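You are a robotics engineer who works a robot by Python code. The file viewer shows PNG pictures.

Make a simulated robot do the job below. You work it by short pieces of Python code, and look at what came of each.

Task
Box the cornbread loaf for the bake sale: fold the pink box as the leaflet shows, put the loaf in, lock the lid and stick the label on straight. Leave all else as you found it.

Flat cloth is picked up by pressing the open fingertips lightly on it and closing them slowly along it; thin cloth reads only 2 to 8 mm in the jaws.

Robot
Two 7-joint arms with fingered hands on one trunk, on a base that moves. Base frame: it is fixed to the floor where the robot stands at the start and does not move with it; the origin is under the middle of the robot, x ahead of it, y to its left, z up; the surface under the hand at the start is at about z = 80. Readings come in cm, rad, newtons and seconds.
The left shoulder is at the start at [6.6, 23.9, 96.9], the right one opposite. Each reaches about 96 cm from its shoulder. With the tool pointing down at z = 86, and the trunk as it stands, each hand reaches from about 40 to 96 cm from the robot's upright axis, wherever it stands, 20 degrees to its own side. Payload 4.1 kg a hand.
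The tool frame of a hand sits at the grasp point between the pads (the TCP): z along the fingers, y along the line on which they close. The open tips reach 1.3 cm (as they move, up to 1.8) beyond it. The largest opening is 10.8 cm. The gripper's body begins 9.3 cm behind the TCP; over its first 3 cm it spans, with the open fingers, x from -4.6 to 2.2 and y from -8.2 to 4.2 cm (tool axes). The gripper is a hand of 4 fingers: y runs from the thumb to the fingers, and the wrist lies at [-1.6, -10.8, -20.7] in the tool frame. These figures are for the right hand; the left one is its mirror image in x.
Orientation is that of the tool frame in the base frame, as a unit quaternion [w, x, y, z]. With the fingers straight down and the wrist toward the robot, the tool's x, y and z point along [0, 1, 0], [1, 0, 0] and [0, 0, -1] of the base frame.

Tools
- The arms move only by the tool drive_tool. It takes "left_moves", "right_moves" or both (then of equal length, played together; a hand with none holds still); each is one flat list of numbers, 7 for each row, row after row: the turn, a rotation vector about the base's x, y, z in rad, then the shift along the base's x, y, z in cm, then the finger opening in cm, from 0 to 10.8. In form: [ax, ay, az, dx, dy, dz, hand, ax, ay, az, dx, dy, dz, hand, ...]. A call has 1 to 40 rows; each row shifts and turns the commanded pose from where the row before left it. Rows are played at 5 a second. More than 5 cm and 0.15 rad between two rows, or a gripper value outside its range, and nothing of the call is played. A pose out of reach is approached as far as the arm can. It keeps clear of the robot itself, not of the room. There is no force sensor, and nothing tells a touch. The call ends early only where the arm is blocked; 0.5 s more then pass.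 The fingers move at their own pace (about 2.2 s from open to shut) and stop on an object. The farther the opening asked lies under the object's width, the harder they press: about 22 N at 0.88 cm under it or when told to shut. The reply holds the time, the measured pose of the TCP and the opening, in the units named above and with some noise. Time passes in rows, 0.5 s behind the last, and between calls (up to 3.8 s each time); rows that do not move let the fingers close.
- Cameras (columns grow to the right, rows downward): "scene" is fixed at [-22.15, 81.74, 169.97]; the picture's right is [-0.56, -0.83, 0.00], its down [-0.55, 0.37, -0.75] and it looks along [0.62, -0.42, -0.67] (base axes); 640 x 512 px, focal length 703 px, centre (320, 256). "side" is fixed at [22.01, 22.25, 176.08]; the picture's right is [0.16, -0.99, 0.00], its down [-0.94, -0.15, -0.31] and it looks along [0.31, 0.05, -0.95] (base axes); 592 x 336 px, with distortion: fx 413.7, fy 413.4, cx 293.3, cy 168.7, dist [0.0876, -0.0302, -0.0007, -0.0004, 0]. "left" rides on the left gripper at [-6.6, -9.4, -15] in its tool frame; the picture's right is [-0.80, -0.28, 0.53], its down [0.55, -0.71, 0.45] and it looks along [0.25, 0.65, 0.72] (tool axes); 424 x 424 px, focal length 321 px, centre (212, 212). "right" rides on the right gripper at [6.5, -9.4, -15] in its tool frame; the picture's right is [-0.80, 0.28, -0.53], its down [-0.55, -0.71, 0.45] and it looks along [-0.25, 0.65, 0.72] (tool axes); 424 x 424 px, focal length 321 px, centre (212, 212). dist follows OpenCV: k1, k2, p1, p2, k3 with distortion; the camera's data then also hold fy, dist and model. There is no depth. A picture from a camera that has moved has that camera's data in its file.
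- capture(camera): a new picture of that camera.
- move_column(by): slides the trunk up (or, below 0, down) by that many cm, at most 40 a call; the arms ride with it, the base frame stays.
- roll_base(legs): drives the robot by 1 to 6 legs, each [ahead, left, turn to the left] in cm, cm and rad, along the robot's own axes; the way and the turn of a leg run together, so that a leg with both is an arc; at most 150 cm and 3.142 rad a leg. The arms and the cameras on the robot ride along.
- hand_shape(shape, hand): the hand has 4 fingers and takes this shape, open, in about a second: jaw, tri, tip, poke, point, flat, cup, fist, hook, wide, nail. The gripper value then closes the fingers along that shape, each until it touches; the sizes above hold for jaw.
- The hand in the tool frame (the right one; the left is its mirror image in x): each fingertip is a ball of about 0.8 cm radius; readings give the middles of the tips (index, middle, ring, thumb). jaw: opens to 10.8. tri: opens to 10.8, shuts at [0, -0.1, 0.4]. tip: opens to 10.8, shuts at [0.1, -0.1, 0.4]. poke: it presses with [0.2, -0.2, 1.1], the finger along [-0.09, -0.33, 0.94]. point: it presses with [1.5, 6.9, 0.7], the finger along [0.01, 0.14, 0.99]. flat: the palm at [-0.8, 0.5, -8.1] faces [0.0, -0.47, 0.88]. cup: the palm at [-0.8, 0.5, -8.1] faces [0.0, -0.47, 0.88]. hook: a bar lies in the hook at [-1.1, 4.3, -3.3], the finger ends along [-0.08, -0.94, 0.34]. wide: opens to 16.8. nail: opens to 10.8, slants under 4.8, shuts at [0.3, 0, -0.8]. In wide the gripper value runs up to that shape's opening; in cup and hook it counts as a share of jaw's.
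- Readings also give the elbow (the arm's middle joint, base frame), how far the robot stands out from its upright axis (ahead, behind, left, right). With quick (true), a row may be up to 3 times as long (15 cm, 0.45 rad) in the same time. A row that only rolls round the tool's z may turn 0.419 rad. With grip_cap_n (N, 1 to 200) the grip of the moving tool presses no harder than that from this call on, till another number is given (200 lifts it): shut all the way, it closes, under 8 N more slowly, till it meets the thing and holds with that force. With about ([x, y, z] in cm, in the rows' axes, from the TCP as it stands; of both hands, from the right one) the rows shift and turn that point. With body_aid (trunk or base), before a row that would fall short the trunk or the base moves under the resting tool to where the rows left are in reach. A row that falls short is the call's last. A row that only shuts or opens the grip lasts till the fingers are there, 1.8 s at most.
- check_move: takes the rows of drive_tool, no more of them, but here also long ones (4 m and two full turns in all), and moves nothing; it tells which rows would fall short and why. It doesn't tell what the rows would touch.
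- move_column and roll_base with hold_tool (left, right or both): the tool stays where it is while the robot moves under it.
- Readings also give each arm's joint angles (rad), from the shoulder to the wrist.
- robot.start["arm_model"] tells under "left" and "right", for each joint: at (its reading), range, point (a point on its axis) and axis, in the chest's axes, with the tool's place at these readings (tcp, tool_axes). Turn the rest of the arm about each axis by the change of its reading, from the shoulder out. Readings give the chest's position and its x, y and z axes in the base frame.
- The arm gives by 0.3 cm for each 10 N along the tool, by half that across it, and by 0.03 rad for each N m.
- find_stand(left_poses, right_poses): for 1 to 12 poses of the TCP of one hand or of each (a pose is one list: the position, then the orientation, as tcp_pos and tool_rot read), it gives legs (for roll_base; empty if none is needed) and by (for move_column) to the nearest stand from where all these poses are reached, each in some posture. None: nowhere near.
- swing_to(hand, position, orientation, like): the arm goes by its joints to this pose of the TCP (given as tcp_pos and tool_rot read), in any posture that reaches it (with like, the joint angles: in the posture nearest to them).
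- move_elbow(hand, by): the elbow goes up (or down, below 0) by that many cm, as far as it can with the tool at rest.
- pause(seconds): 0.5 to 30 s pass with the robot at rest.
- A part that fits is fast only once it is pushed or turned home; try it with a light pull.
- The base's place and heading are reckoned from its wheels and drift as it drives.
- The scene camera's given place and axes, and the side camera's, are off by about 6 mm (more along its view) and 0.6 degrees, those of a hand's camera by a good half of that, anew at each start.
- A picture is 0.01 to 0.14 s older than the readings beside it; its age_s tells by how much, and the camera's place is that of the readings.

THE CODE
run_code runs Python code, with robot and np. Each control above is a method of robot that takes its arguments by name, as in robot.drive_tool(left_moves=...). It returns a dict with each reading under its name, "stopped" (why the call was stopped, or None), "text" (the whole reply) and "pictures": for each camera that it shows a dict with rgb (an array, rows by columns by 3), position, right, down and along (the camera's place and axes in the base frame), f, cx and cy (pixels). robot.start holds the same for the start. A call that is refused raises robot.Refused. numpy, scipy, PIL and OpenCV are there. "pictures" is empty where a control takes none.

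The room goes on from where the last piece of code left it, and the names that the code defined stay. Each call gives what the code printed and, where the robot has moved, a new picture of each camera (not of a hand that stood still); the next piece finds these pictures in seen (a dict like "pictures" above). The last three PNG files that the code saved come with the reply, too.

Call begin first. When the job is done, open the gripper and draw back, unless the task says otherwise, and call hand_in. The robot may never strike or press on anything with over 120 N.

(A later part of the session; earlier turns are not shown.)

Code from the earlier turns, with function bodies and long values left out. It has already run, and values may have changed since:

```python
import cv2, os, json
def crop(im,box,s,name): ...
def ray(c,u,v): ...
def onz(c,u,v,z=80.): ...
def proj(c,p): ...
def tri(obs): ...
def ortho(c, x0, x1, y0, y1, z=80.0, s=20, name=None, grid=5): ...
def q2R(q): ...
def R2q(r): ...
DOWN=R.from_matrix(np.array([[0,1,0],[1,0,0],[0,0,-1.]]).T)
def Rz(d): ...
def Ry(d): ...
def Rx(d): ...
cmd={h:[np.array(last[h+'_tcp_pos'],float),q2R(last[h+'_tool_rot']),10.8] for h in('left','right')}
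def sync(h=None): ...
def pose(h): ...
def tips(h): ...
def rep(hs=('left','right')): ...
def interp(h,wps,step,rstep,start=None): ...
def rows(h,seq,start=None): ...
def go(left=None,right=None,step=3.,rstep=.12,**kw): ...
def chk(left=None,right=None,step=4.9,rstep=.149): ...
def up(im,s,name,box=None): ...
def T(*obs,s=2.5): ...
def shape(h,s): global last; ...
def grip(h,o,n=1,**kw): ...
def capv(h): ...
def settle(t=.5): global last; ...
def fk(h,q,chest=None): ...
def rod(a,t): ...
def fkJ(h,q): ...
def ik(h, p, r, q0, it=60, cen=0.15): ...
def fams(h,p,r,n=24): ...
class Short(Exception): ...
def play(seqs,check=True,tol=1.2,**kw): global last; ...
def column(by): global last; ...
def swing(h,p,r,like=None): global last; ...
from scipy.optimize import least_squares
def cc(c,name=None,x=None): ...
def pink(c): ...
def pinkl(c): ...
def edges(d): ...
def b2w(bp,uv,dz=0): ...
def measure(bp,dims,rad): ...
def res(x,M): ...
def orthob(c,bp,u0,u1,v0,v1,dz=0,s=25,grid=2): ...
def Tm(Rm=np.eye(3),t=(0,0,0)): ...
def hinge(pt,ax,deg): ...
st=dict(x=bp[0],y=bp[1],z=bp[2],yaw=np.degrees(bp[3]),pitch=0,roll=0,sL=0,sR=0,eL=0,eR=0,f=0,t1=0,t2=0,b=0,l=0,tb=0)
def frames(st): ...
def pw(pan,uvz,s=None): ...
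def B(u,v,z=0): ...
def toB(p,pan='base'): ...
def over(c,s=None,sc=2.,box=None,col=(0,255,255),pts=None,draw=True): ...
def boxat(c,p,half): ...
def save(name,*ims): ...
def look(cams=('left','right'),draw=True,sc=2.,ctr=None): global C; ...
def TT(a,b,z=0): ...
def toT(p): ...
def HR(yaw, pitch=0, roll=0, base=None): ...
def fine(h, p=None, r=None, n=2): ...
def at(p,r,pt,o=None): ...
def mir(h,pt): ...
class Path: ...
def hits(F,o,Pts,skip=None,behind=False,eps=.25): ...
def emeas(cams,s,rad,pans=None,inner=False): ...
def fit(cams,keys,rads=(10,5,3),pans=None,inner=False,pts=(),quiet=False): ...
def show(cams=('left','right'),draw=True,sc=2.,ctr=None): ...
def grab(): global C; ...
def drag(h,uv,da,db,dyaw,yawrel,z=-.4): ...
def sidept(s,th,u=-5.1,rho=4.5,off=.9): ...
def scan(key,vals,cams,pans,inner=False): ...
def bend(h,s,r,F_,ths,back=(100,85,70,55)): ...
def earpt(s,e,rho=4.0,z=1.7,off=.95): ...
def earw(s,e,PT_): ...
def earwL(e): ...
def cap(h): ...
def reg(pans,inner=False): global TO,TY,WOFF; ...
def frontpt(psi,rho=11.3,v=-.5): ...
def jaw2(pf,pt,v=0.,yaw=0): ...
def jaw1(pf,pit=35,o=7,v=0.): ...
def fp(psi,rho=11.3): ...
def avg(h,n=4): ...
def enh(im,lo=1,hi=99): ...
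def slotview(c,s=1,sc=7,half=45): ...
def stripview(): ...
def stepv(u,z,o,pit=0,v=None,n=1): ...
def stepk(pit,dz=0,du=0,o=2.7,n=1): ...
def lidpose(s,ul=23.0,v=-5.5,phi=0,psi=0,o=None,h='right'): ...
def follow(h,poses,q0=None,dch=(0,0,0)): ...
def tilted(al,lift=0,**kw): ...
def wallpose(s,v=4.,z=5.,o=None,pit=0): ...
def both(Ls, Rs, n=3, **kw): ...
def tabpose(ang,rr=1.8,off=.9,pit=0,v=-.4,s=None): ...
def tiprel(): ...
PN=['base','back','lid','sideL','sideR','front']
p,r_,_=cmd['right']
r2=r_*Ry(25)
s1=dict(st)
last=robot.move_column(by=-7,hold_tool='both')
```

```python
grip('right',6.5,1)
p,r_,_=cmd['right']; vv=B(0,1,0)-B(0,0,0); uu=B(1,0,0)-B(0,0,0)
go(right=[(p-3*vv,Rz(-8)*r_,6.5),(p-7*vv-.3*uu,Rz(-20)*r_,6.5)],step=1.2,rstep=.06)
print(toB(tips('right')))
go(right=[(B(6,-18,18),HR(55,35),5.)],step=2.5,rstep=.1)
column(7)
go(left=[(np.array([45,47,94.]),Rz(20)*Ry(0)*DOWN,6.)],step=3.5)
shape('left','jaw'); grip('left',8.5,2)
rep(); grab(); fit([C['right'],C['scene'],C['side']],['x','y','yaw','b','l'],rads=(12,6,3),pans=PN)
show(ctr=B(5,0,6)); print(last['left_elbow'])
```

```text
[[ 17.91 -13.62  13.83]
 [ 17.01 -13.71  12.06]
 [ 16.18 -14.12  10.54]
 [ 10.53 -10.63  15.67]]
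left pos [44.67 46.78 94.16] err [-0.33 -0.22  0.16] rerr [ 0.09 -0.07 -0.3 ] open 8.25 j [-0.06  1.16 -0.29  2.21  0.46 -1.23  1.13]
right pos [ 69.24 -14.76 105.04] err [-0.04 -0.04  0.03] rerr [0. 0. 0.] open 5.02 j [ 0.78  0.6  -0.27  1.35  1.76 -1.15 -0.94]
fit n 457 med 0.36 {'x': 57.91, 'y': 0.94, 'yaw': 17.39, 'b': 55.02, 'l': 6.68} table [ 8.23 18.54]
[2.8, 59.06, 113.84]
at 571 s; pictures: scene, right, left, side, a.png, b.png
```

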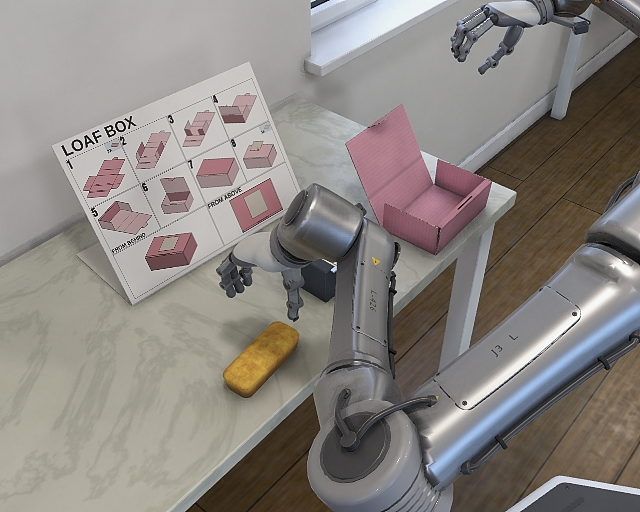

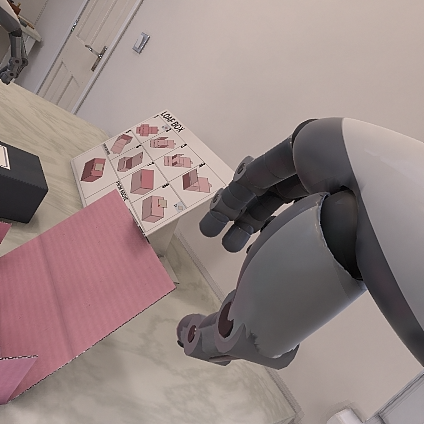

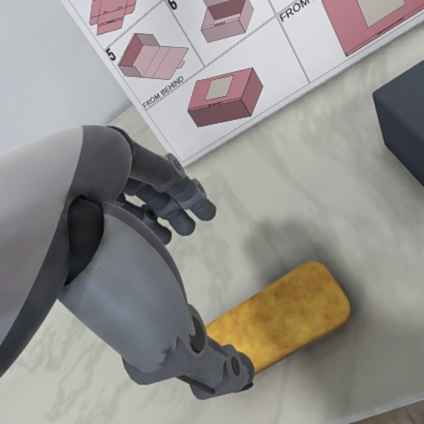

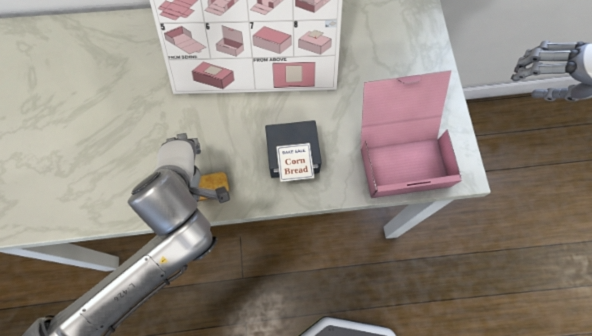

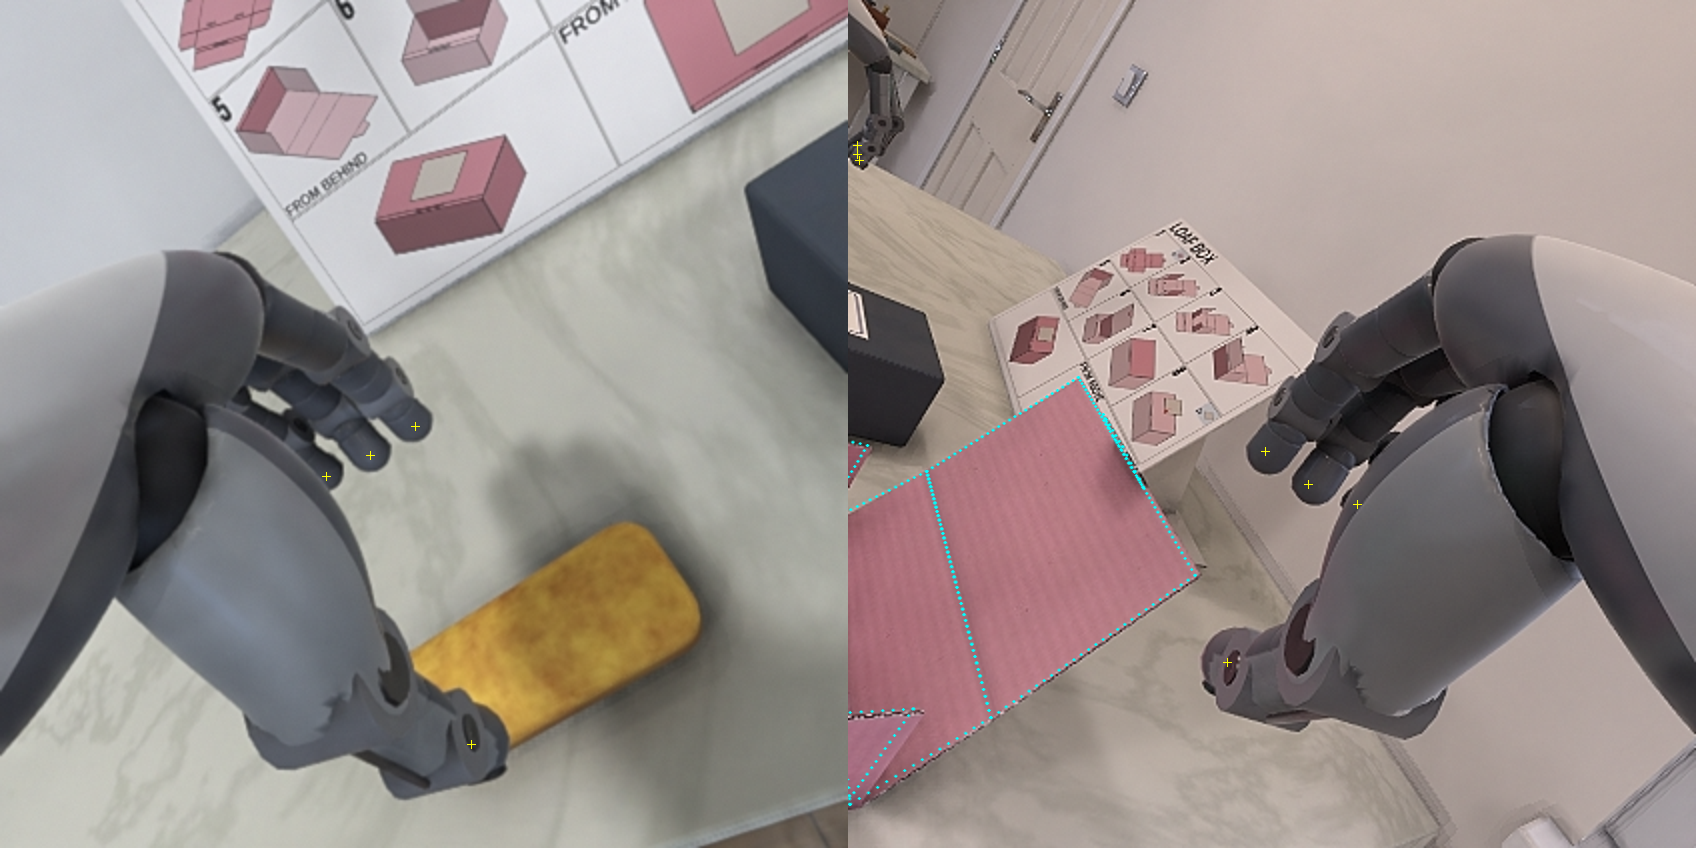

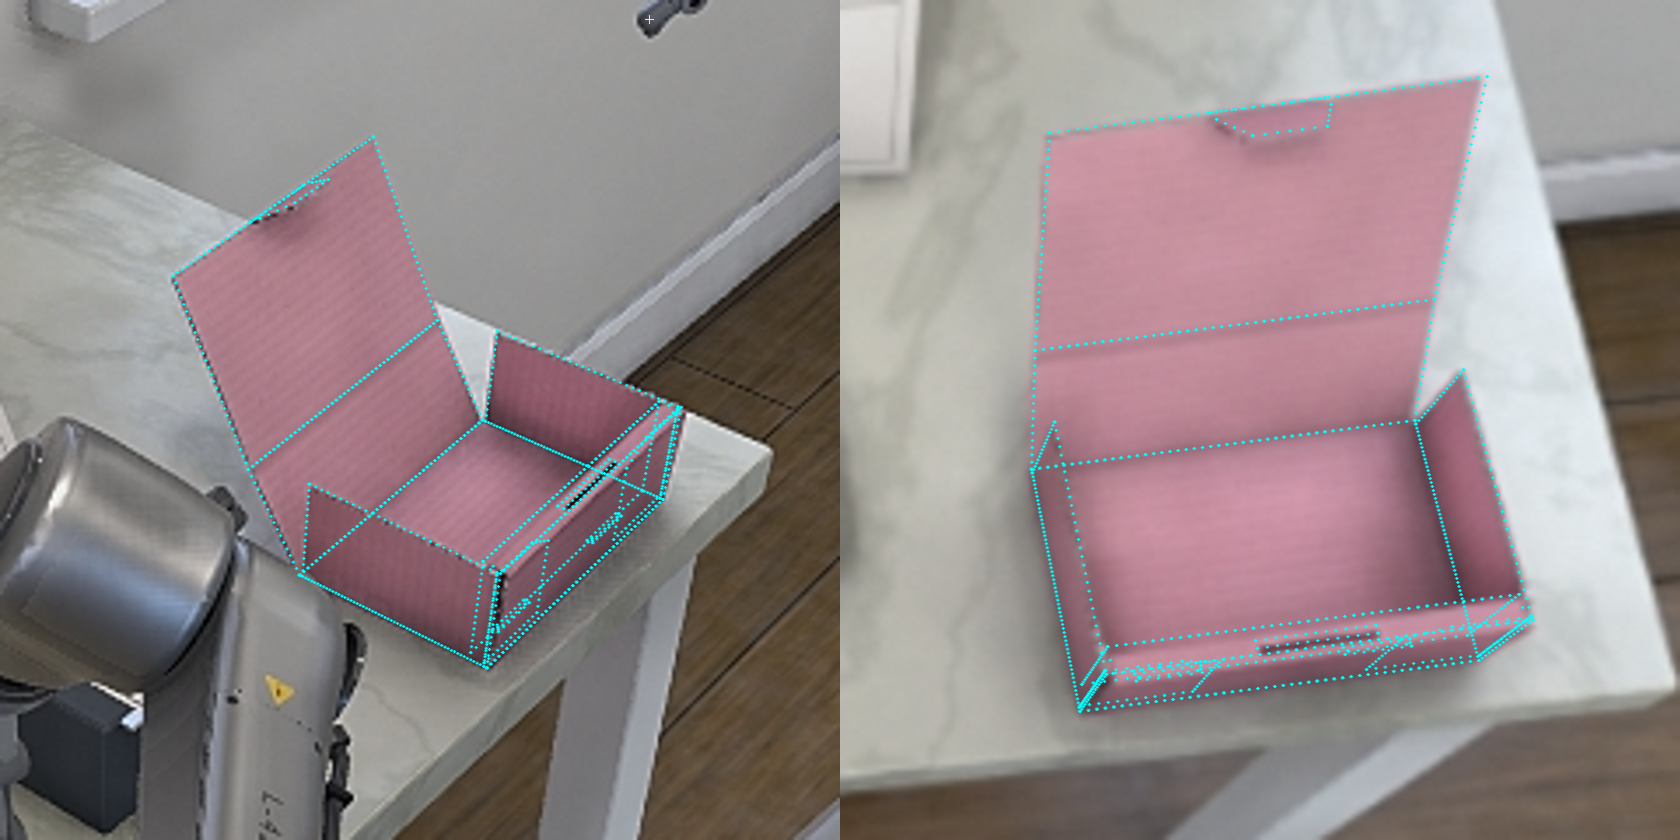

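```python
def ymask(c):
    a=c['rgb'].astype(float); m=((a[...,0]-a[...,2])/(a[...,0]+10)>.55)&(a[...,0]>70)&(a[...,1]>.5*a[...,0])
    n,lab,stt,_=cv2.connectedComponentsWithStats(m.astype(np.uint8)); return lab,stt
def loafpts(x):
    cx,cy,yw,L,W,Hh,rc,re=x; out=[]
    for sx in(-1,1):
      for sy in(-1,1):
        for a in np.radians(np.arange(0,91,15)):
          for e in np.radians([0,30,60,90]):
            rr=rc-re+re*np.cos(e)
            for z in (Hh-re+re*np.sin(e),re*.5-re*.5*np.sin(e)): out.append([sx*(W/2-rc+rr*np.cos(a)),sy*(L/2-rc+rr*np.sin(a)),z])
    return Rz(yw).apply(out)+[cx,cy,80]
obs=[]
for k in ('scene','left','side'):
    c=C[k]; lab,stt=ymask(c); q=proj(c,np.array([45.5,44,83.5]))[0]; i=lab[int(q[1]),int(q[0])]
    ys,xs=np.nonzero(lab==i); P_=np.c_[xs,ys]+.5; print(k,i,len(P_))
    if i==0: continue
    for a in np.radians(np.arange(0,360,10)):
        d=np.array([np.cos(a),np.sin(a)])
        if k=='left' and not(np.degrees(a)<55 or np.degrees(a)>245): continue
        if k=='side' and not(np.degrees(a)<70 or np.degrees(a)>275): continue
        obs.append((c,d,(P_@d).max()+.3))
def f(x):
    Pm=loafpts(x); pr={id(c):proj(c,Pm) for c,_,_ in obs}; return np.r_[[(pr[id(c)]@d).max()-s_ for c,d,s_ in obs],(x[6:]-[1.5,.8])*1]
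r=least_squares(f,[44.5,49,20,15,5.5,4,1.5,.8],loss='soft_l1'); LF=r.x; print(LF,np.abs(r.fun).mean())
save('a.png',over(C['left'],sc=3.5,box=(170,230,400,424),draw=False,pts=loafpts(LF)[::5]),over(C['scene'],sc=7,box=(210,305,315,410),draw=False,pts=loafpts(LF)[::5]))
```

```text
scene 3 2685
left 1 7906
side 1 293
[44.46 48.96 23.65 13.92  5.27  3.87  1.47  1.64] 1.5195618463730227
at 571 s; pictures: a.png
```

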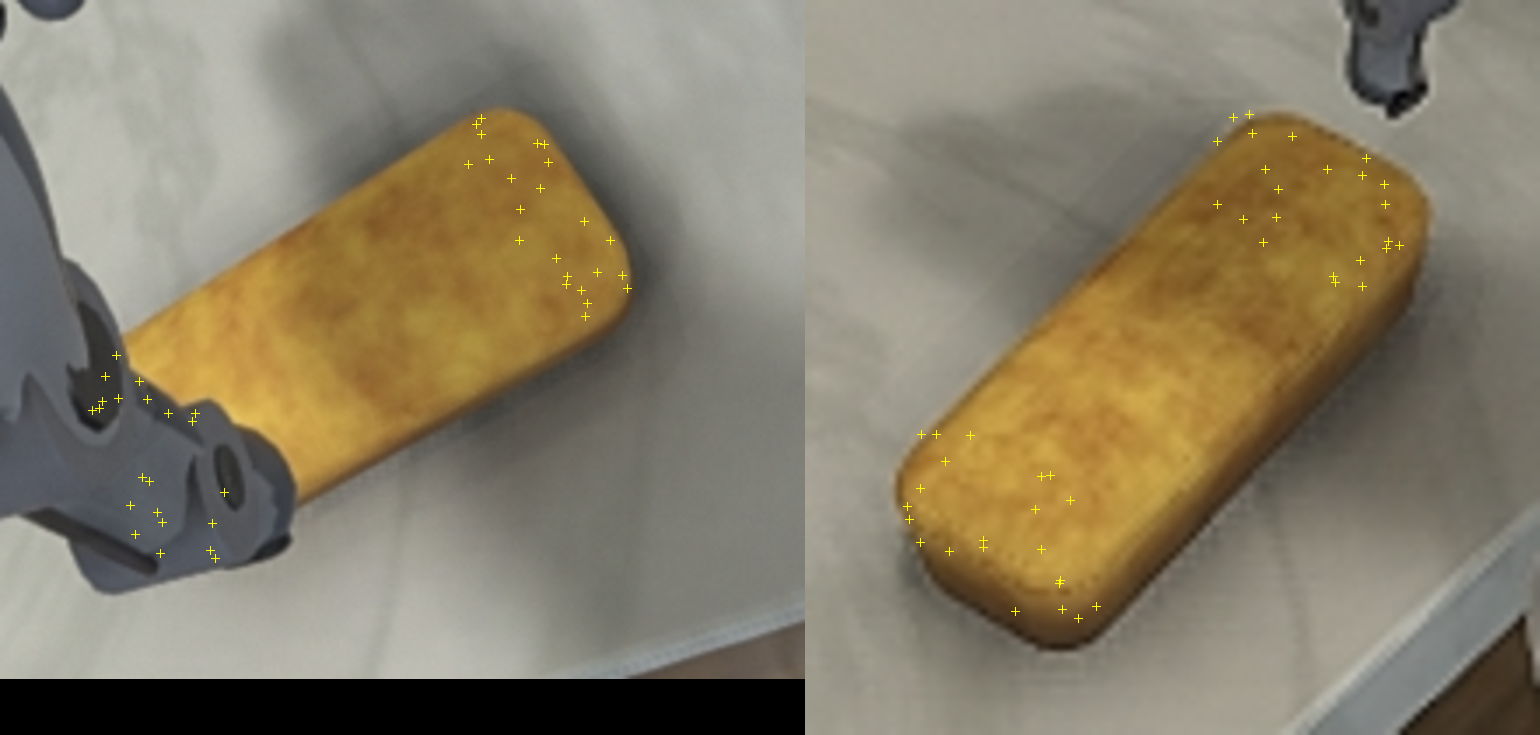

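```python
obs=[o_ for o_ in obs if o_[0] is not C['side']]
r=least_squares(f,[44.5,49,20,15,5.5,4,1.5,.8],loss='soft_l1'); LF=r.x; print(LF,np.abs(r.fun).mean())
rG=Rz(LF[2])*DOWN; pG=np.array([LF[0],LF[1],82.3])+Rz(LF[2]).apply([0,-.5,0])
go(left=[(pG+[0,0,5],rG,8.5)],step=2); fine('left')
go(left=[(pG,rG,8.5)],step=1.2); fine('left')
rep(); grab(); save('a.png',over(C['left'],sc=2,draw=False,pts=tips('left')),over(C['scene'],sc=6,box=(195,270,335,410),draw=False,pts=tips('left')))
```

```text
[44.57 48.9  23.42 13.85  5.18  3.41  1.37  1.17] 1.0506471964316249
left pos [44.68 48.43 82.36] err [-0.09 -0.02  0.06] rerr [0.48 0.1  0.5 ] open 8.26 j [-0.08  0.97 -0.4   1.95  0.23 -1.07  1.13]
right pos [ 69.24 -14.77 105.05] err [-0.04 -0.05  0.04] rerr [0. 0. 0.] open 5.02 j [ 0.78  0.6  -0.27  1.35  1.76 -1.15 -0.94]
at 575 s; pictures: scene, left, side, a.png
```

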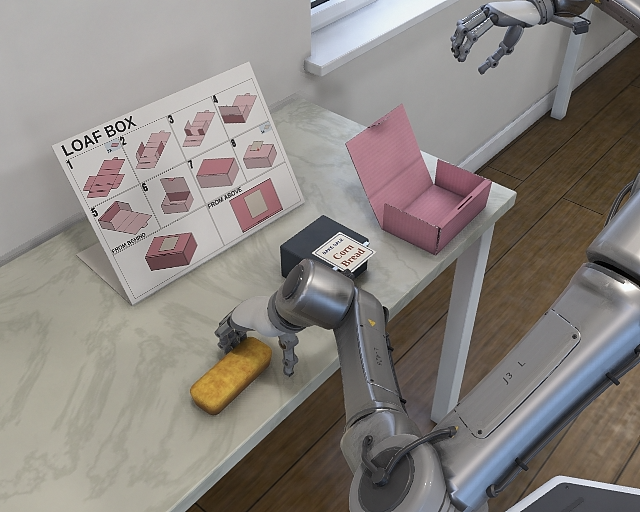

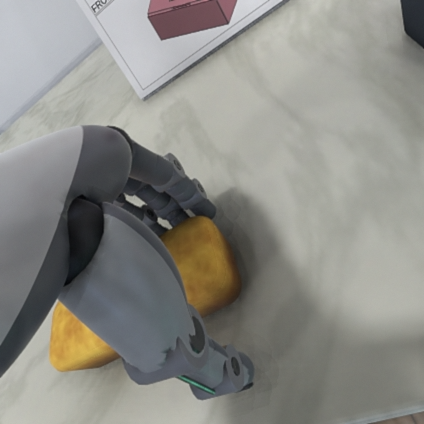

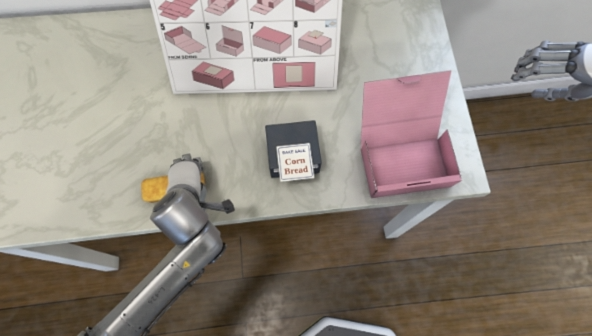

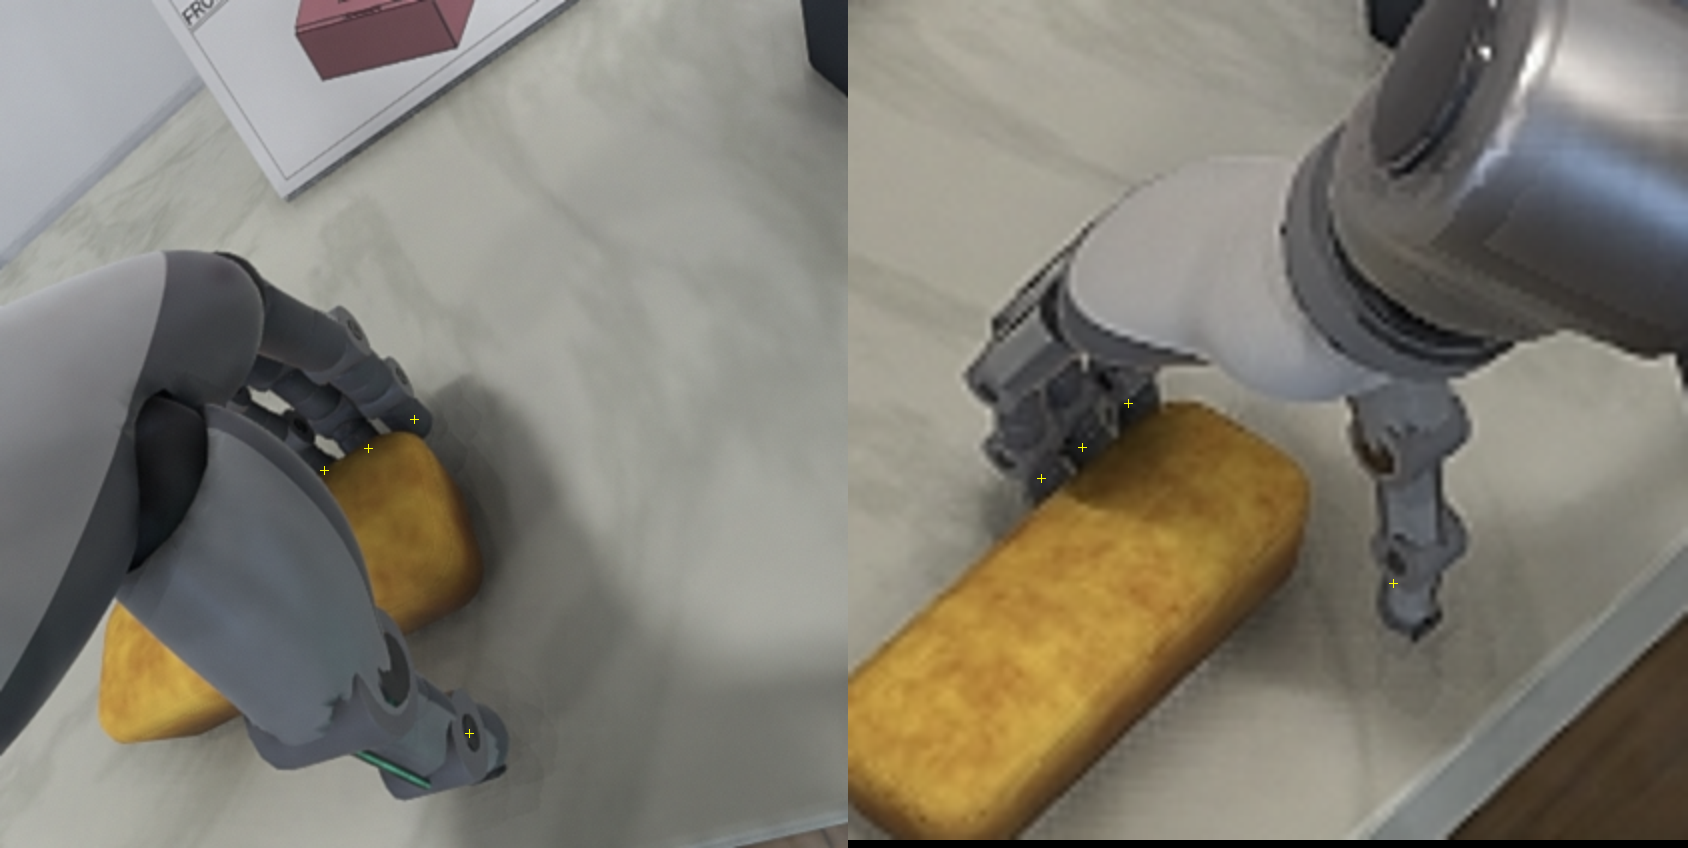

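```python
print(tips('left'))
go(left=[(pG+Rz(LF[2]).apply([.5,0,0]),rG,9.5)],step=1)
go(left=[(pG+Rz(LF[2]).apply([.5,0,6]),rG,9.5)],step=1.5)
go(left=[(np.array([40,58,93.]),rG,9.5)],step=2.5)
def loaffit(guess,cams=('scene','left','side'),occ={}):
    global obs
    obs=[]
    for k in cams:
        c=C[k]; a=c['rgb'].astype(float); m=((a[...,0]-a[...,2])/(a[...,0]+10)>.45)&(a[...,0]>45)&(a[...,1]>.5*a[...,0])
        n,lab,stt,_=cv2.connectedComponentsWithStats(m.astype(np.uint8)); q=proj(c,np.array(guess))[0]; i=lab[int(q[1]),int(q[0])]
        ys,xs=np.nonzero(lab==i); P_=np.c_[xs,ys]+.5; print(k,i,len(P_))
        if i==0: continue
        for a in np.arange(0,360,10):
            if k in occ and occ[k](a): continue
            d=np.array([np.cos(np.radians(a)),np.sin(np.radians(a))]); obs.append((c,d,(P_@d).max()+.3))
    def f(x):
        Pm=loafpts(x); pr={id(c):proj(c,Pm) for c,_,_ in obs}; return np.r_[[(pr[id(c)]@d).max()-s_ for c,d,s_ in obs],(x[3:]-[14.2,5.3,3.7,1.5,.8])*2]
    r=least_squares(f,[guess[0],guess[1],22,14.2,5.3,3.7,1.5,.8],loss='soft_l1'); print(r.x,np.abs(r.fun).mean()); return r.x
grab(); rep()
save('a.png',over(C['left'],sc=2,draw=False),over(C['scene'],sc=1.65,draw=False))
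```

```text
[[49.58 49.6  81.9 ]
 [48.84 51.42 81.96]
 [48.16 52.98 82.32]
 [39.93 46.91 82.25]]
left pos [39.82 58.07 92.96] err [-0.18  0.07 -0.04] rerr [0.32 0.07 0.34] open 9.29 j [-0.37  1.26 -0.05  2.09  0.55 -0.97  1.06]
right pos [ 69.07 -14.77 105.21] err [-0.21 -0.05  0.2 ] rerr [0. 0. 0.] open 5.02 j [ 0.78  0.6  -0.27  1.34  1.76 -1.15 -0.94]
at 578 s; pictures: scene, left, side, a.png
```

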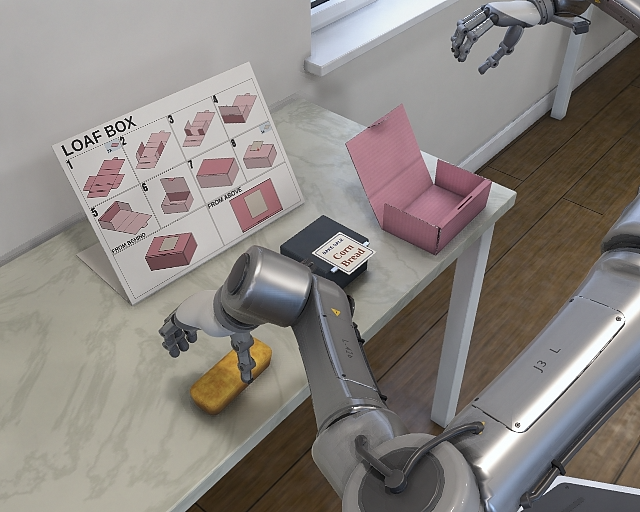

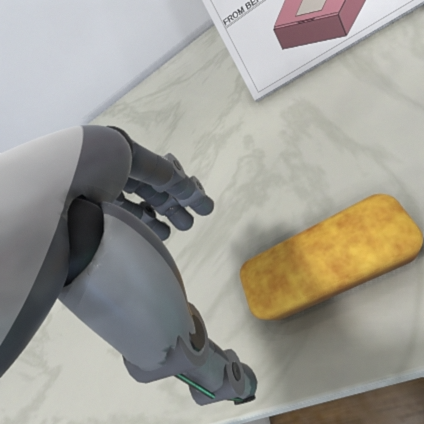

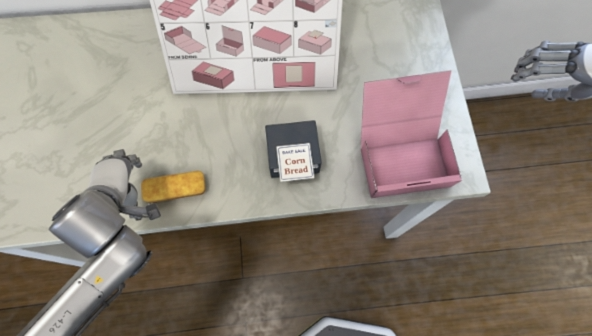

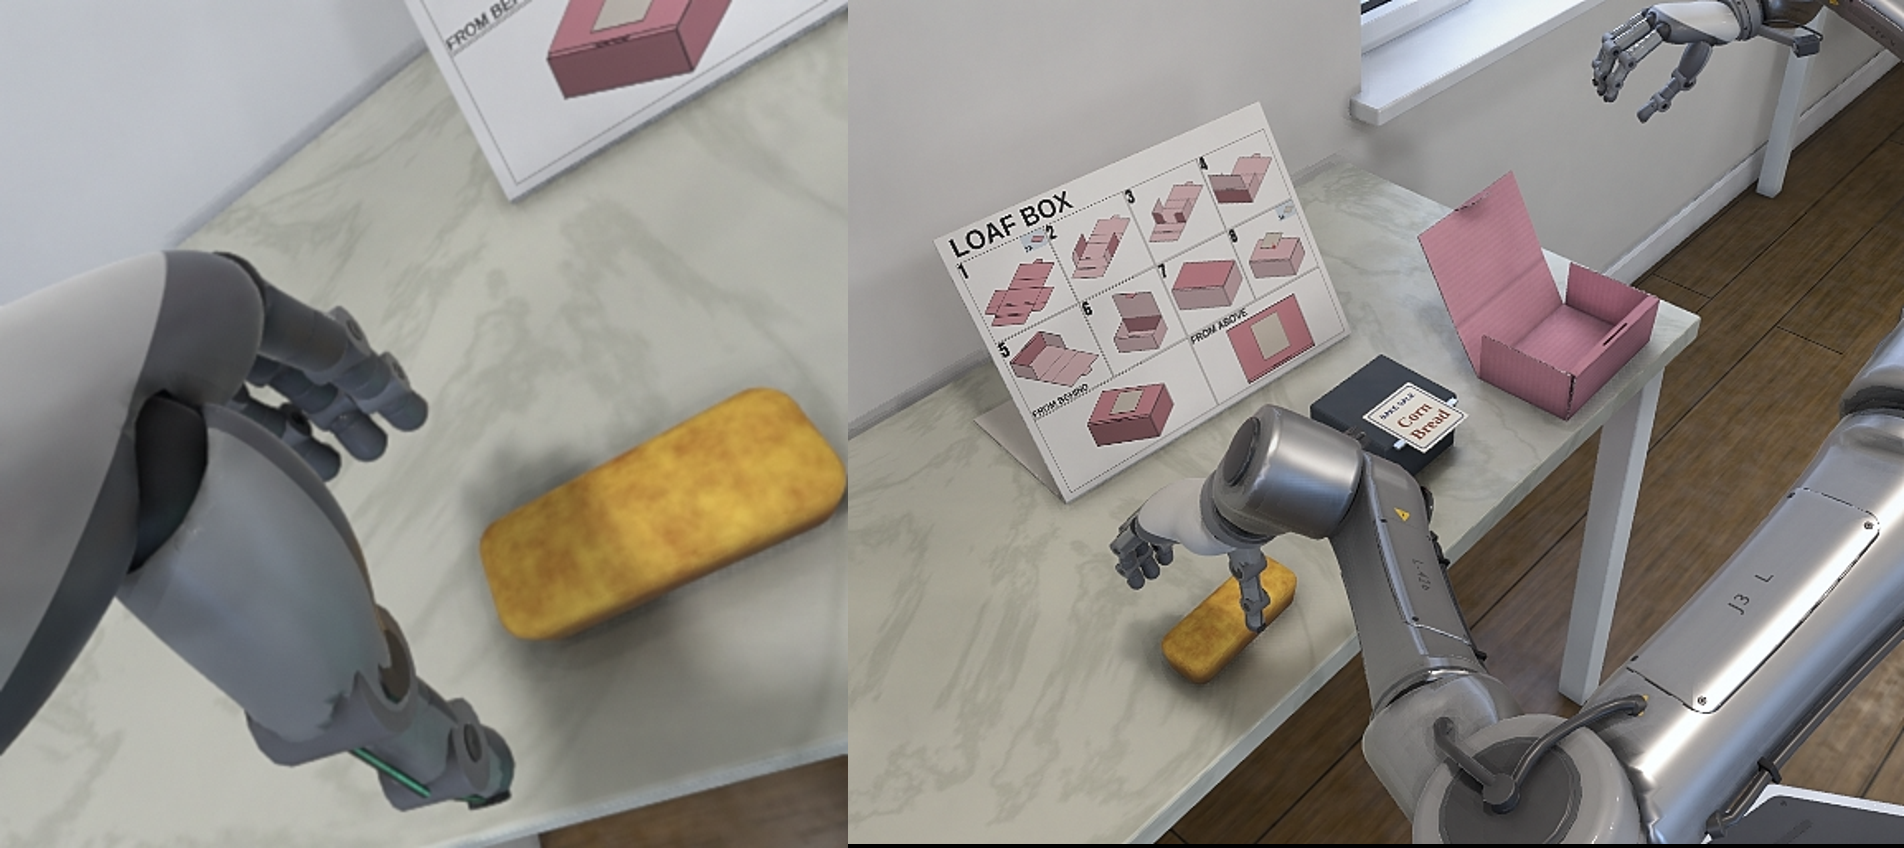

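```python
LF=loaffit([43.5,54.5,83.5],cams=('left','side'))
rG=Rz(LF[2])*DOWN; pG=np.array([LF[0],LF[1],82.3])+Rz(LF[2]).apply([0,-.5,0])
go(left=[(pG+[0,0,7],rG,9.)],step=2); go(left=[(pG+[0,0,3.6],rG,9.)],step=1.2); fine('left')
rep(); grab(); save('a.png',over(C['left'],sc=2,draw=False,pts=loafpts(LF)[::5]),over(C['scene'],sc=6,box=(175,290,315,430),draw=False,pts=loafpts(LF)[::5]))
```

```text
left 1 12331
side 1 1461
[43.68 54.44 20.01 14.12  4.69  6.12  1.46  2.79] 1.281733971745074
left pos [43.99 54.11 85.97] err [0.14 0.13 0.07] rerr [ 0.2   0.28 -0.06] open 8.89 j [-0.15  1.12 -0.29  1.95  0.42 -0.95  1.02]
right pos [ 69.12 -14.77 105.18] err [-0.16 -0.05  0.17] rerr [0. 0. 0.] open 5.02 j [ 0.78  0.6  -0.27  1.35  1.76 -1.15 -0.94]
at 582 s; pictures: scene, left, side, a.png
```

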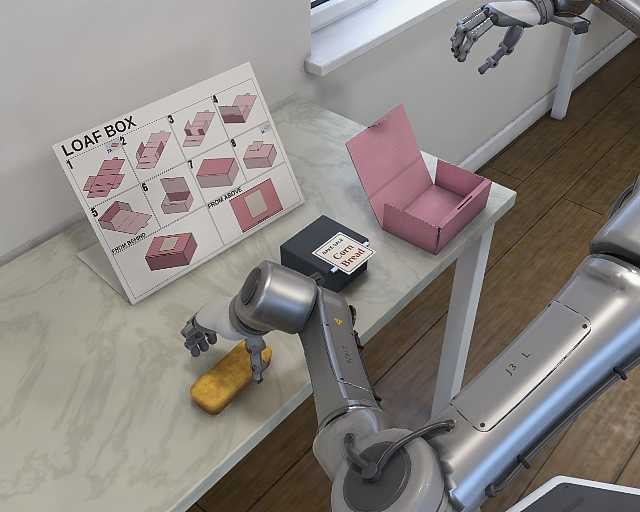

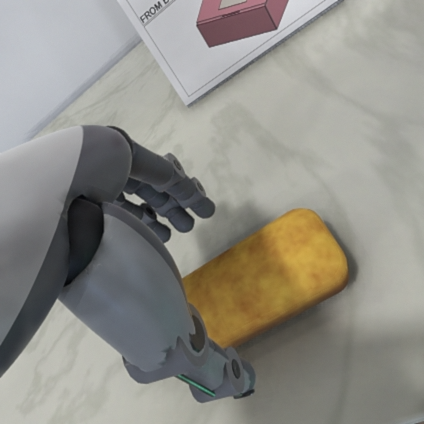

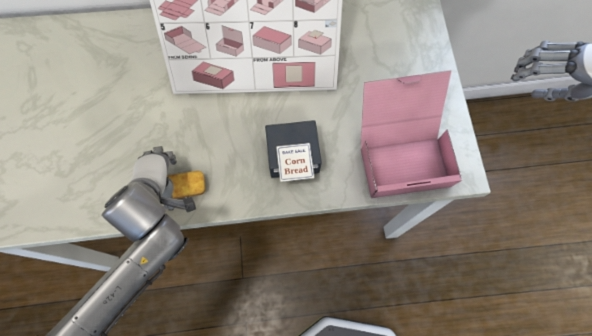

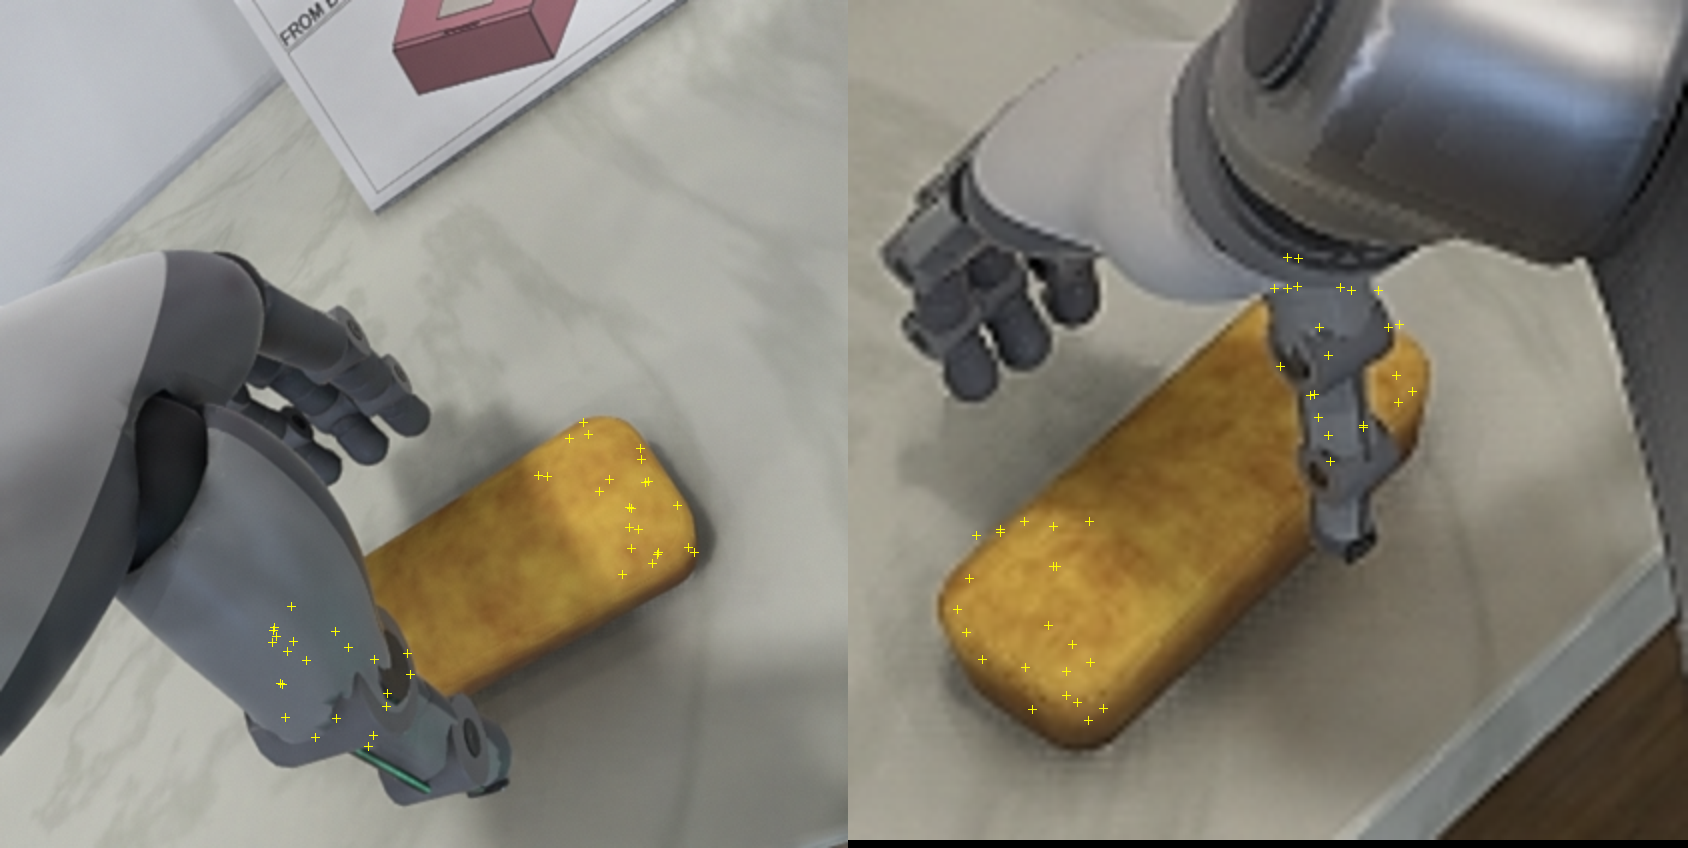

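```python
pG=pG+Rz(LF[2]).apply([0,.2,.1])
go(left=[(pG,rG,9.)],step=.9); fine('left')
rep(); grab(); save('a.png',over(C['left'],sc=2,draw=False),over(C['scene'],sc=6,box=(175,290,315,430),draw=False))
```

```text
left pos [43.77 54.27 82.4 ] err [-0.01  0.11  0.  ] rerr [ 0.03 -0.16 -0.22] open 8.89 j [-0.15  1.05 -0.32  1.87  0.37 -0.89  0.99]
right pos [ 69.11 -14.78 105.18] err [-0.17 -0.06  0.17] rerr [0. 0. 0.] open 5.02 j [ 0.78  0.6  -0.27  1.35  1.76 -1.15 -0.94]
at 584 s; pictures: scene, left, side, a.png
```

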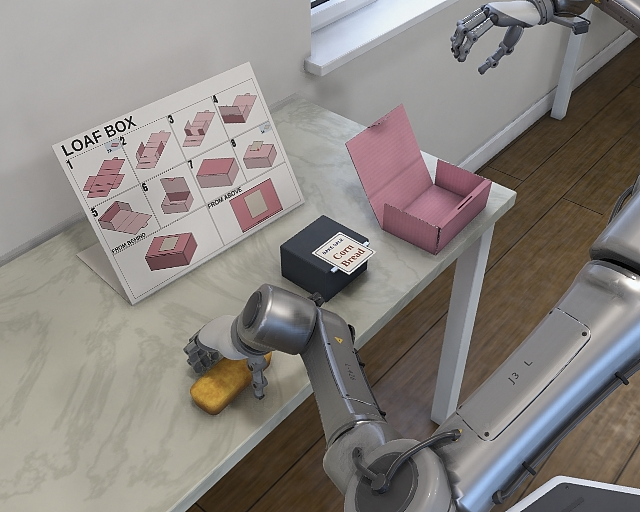

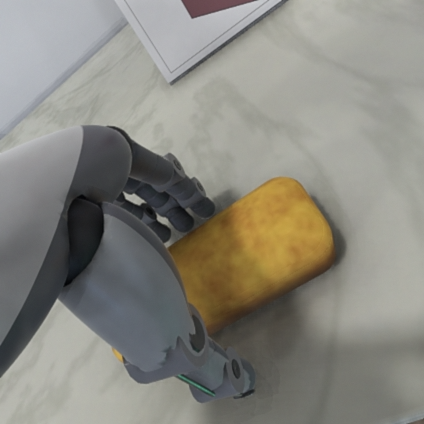

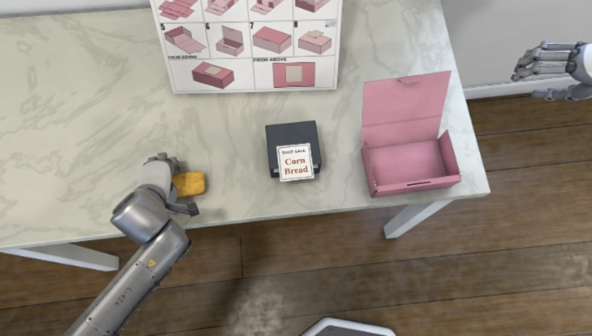

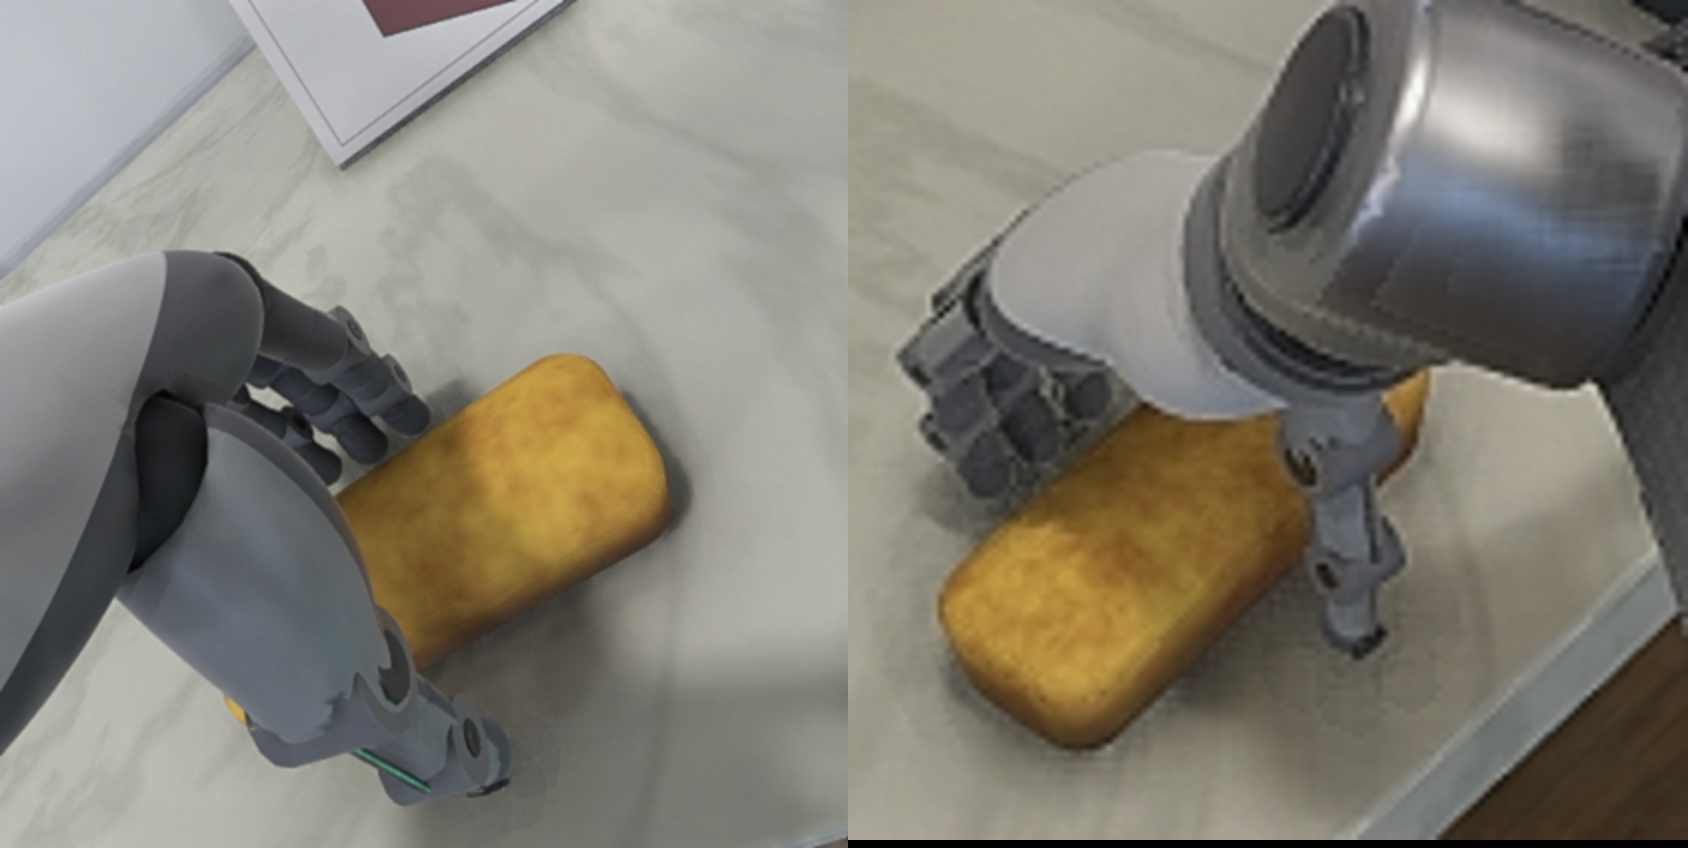

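```python
grip('left',0,1,grip_cap_n=6); grip('left',0,3); print(last['left_opening'],last['left_fingertips'])
grip('left',0,2); print(last['left_opening'],last['left_fingertips'])
go(left=[(pG+[0,0,3],rG,0)],step=.6); print(last['left_opening'],last['left_fingertips'])
rep(); grab(); save('a.png',over(C['left'],sc=2,draw=False),over(C['scene'],sc=6,box=(175,290,315,430),draw=False))
```

```text
5.0 [[-0.91, 3.31, 0.36], [0.99, 3.26, 0.46], [2.8, 3.43, 0.0], [0.38, -3.31, 0.28]]
5.0 [[-0.91, 3.31, 0.36], [0.99, 3.26, 0.46], [2.8, 3.43, 0.0], [0.38, -3.31, 0.28]]
5.01 [[-0.91, 3.31, 0.36], [0.99, 3.26, 0.46], [2.8, 3.43, 0.0], [0.38, -3.31, 0.28]]
left pos [44.17 54.24 85.36] err [ 0.39  0.08 -0.04] rerr [-0.13 -0.19 -0.22] open 5.01 j [-0.16  1.1  -0.29  1.94  0.42 -0.93  1.  ]
right pos [ 69.12 -14.77 105.17] err [-0.16 -0.05  0.16] rerr [0. 0. 0.] open 5.02 j [ 0.78  0.6  -0.27  1.35  1.76 -1.15 -0.94]
at 590 s; pictures: scene, left, side, a.png
```

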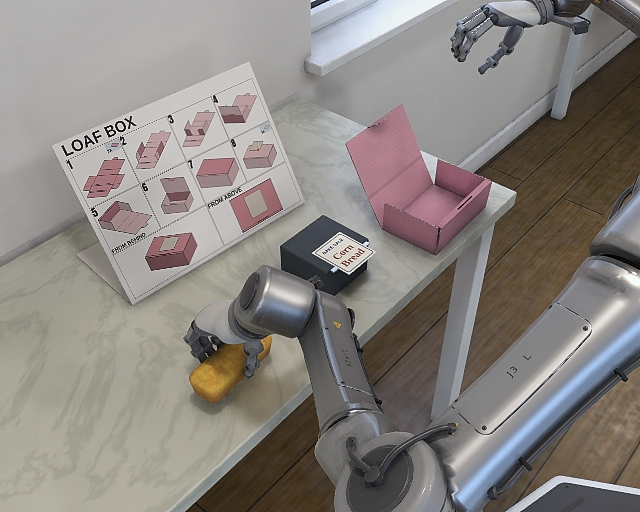

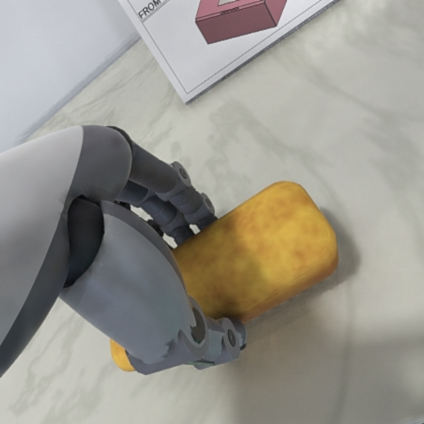

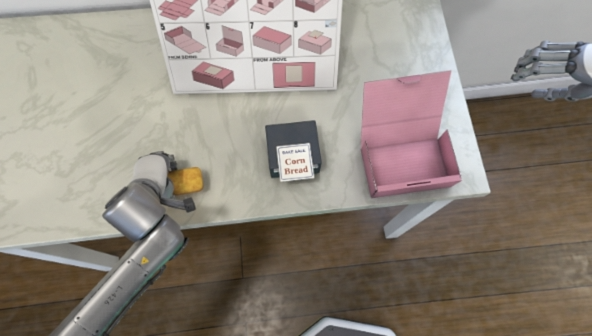

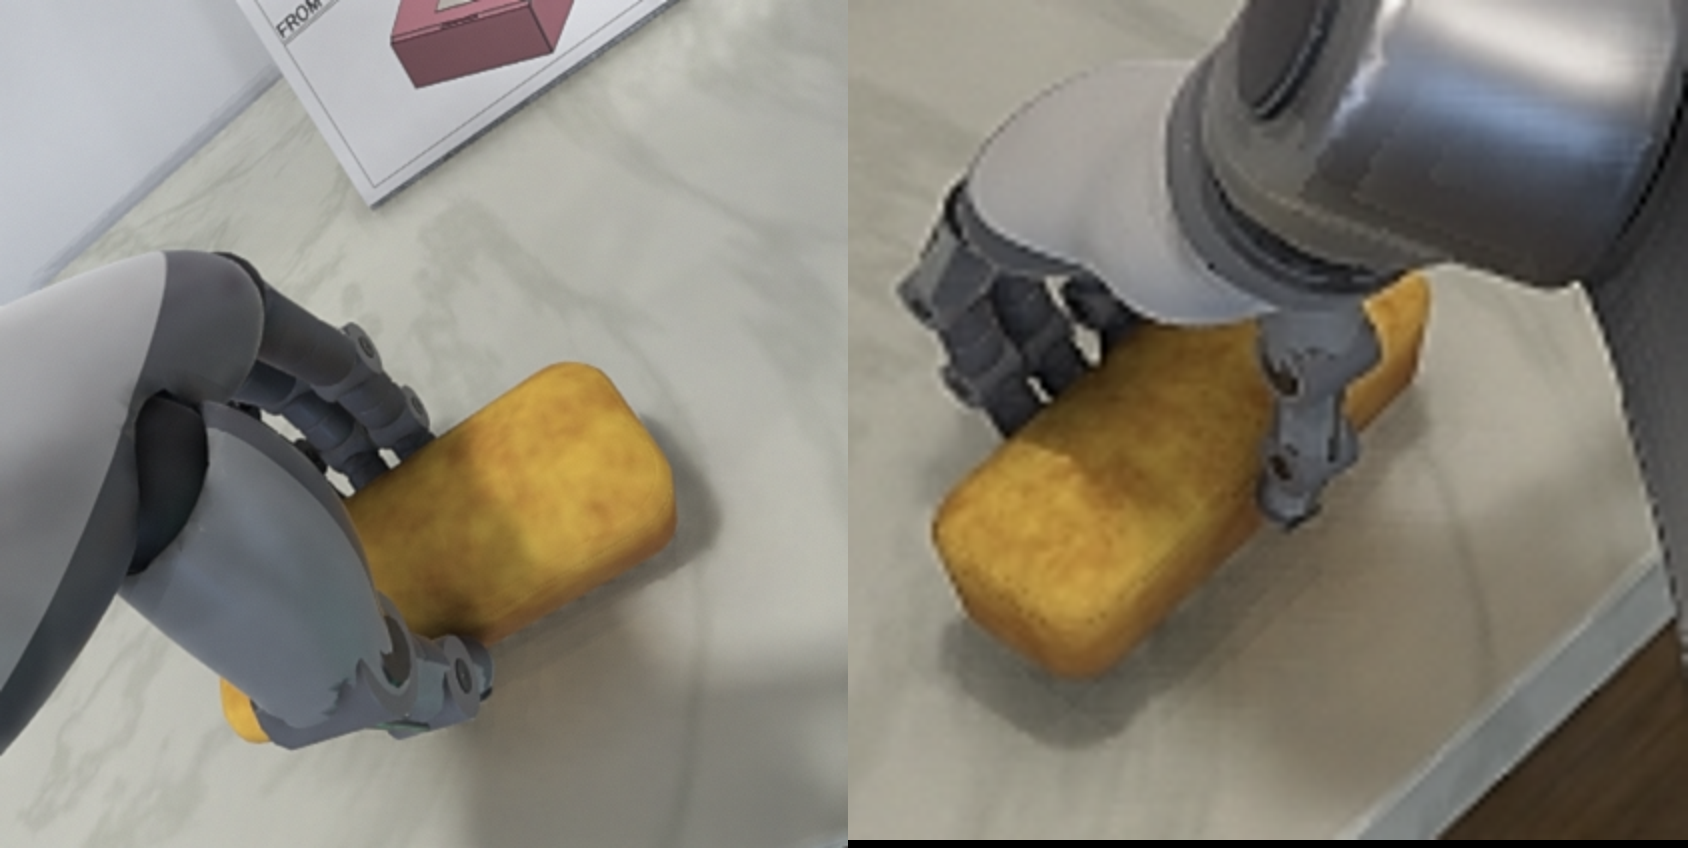

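```python
go(left=[(pG+[0,0,11],rG,0)],step=1.5)
rB=HR(0,0)
go(left=[(B(1.2,22,13.2),rB,0),(B(1.4,-.3,13.),rB,0)],step=2.)
print(last['left_opening'],last['left_fingertips'])
fine('left')
rep(); grab(); fit([C['right'],C['left'],C['scene'],C['side']],['x','y','yaw','b','l'],rads=(6,3),pans=PN); show(ctr=B(2,0,6),draw=False)
```

```text
4.97 [[-0.91, 3.31, 0.36], [0.99, 3.26, 0.46], [2.8, 3.43, 0.0], [0.38, -3.31, 0.28]]
left pos [59.41  1.08 93.25] err [0.07 0.01 0.08] rerr [0.3  0.21 0.27] open 5.01 j [ 0.78  0.24 -0.95  1.66  0.14 -1.76  1.4 ]
right pos [ 69.2  -14.89 105.11] err [-0.08 -0.17  0.1 ] rerr [ 0.1  -0.05  0.11] open 5.02 j [ 0.78  0.6  -0.27  1.35  1.76 -1.15 -0.94]
fit n 348 med 0.47 {'x': 57.98, 'y': 1.08, 'yaw': 17.89, 'b': 54.49, 'l': 8.93} table [ 8.34 18.66]
at 600 s; pictures: scene, left, side, a.png, b.png
```

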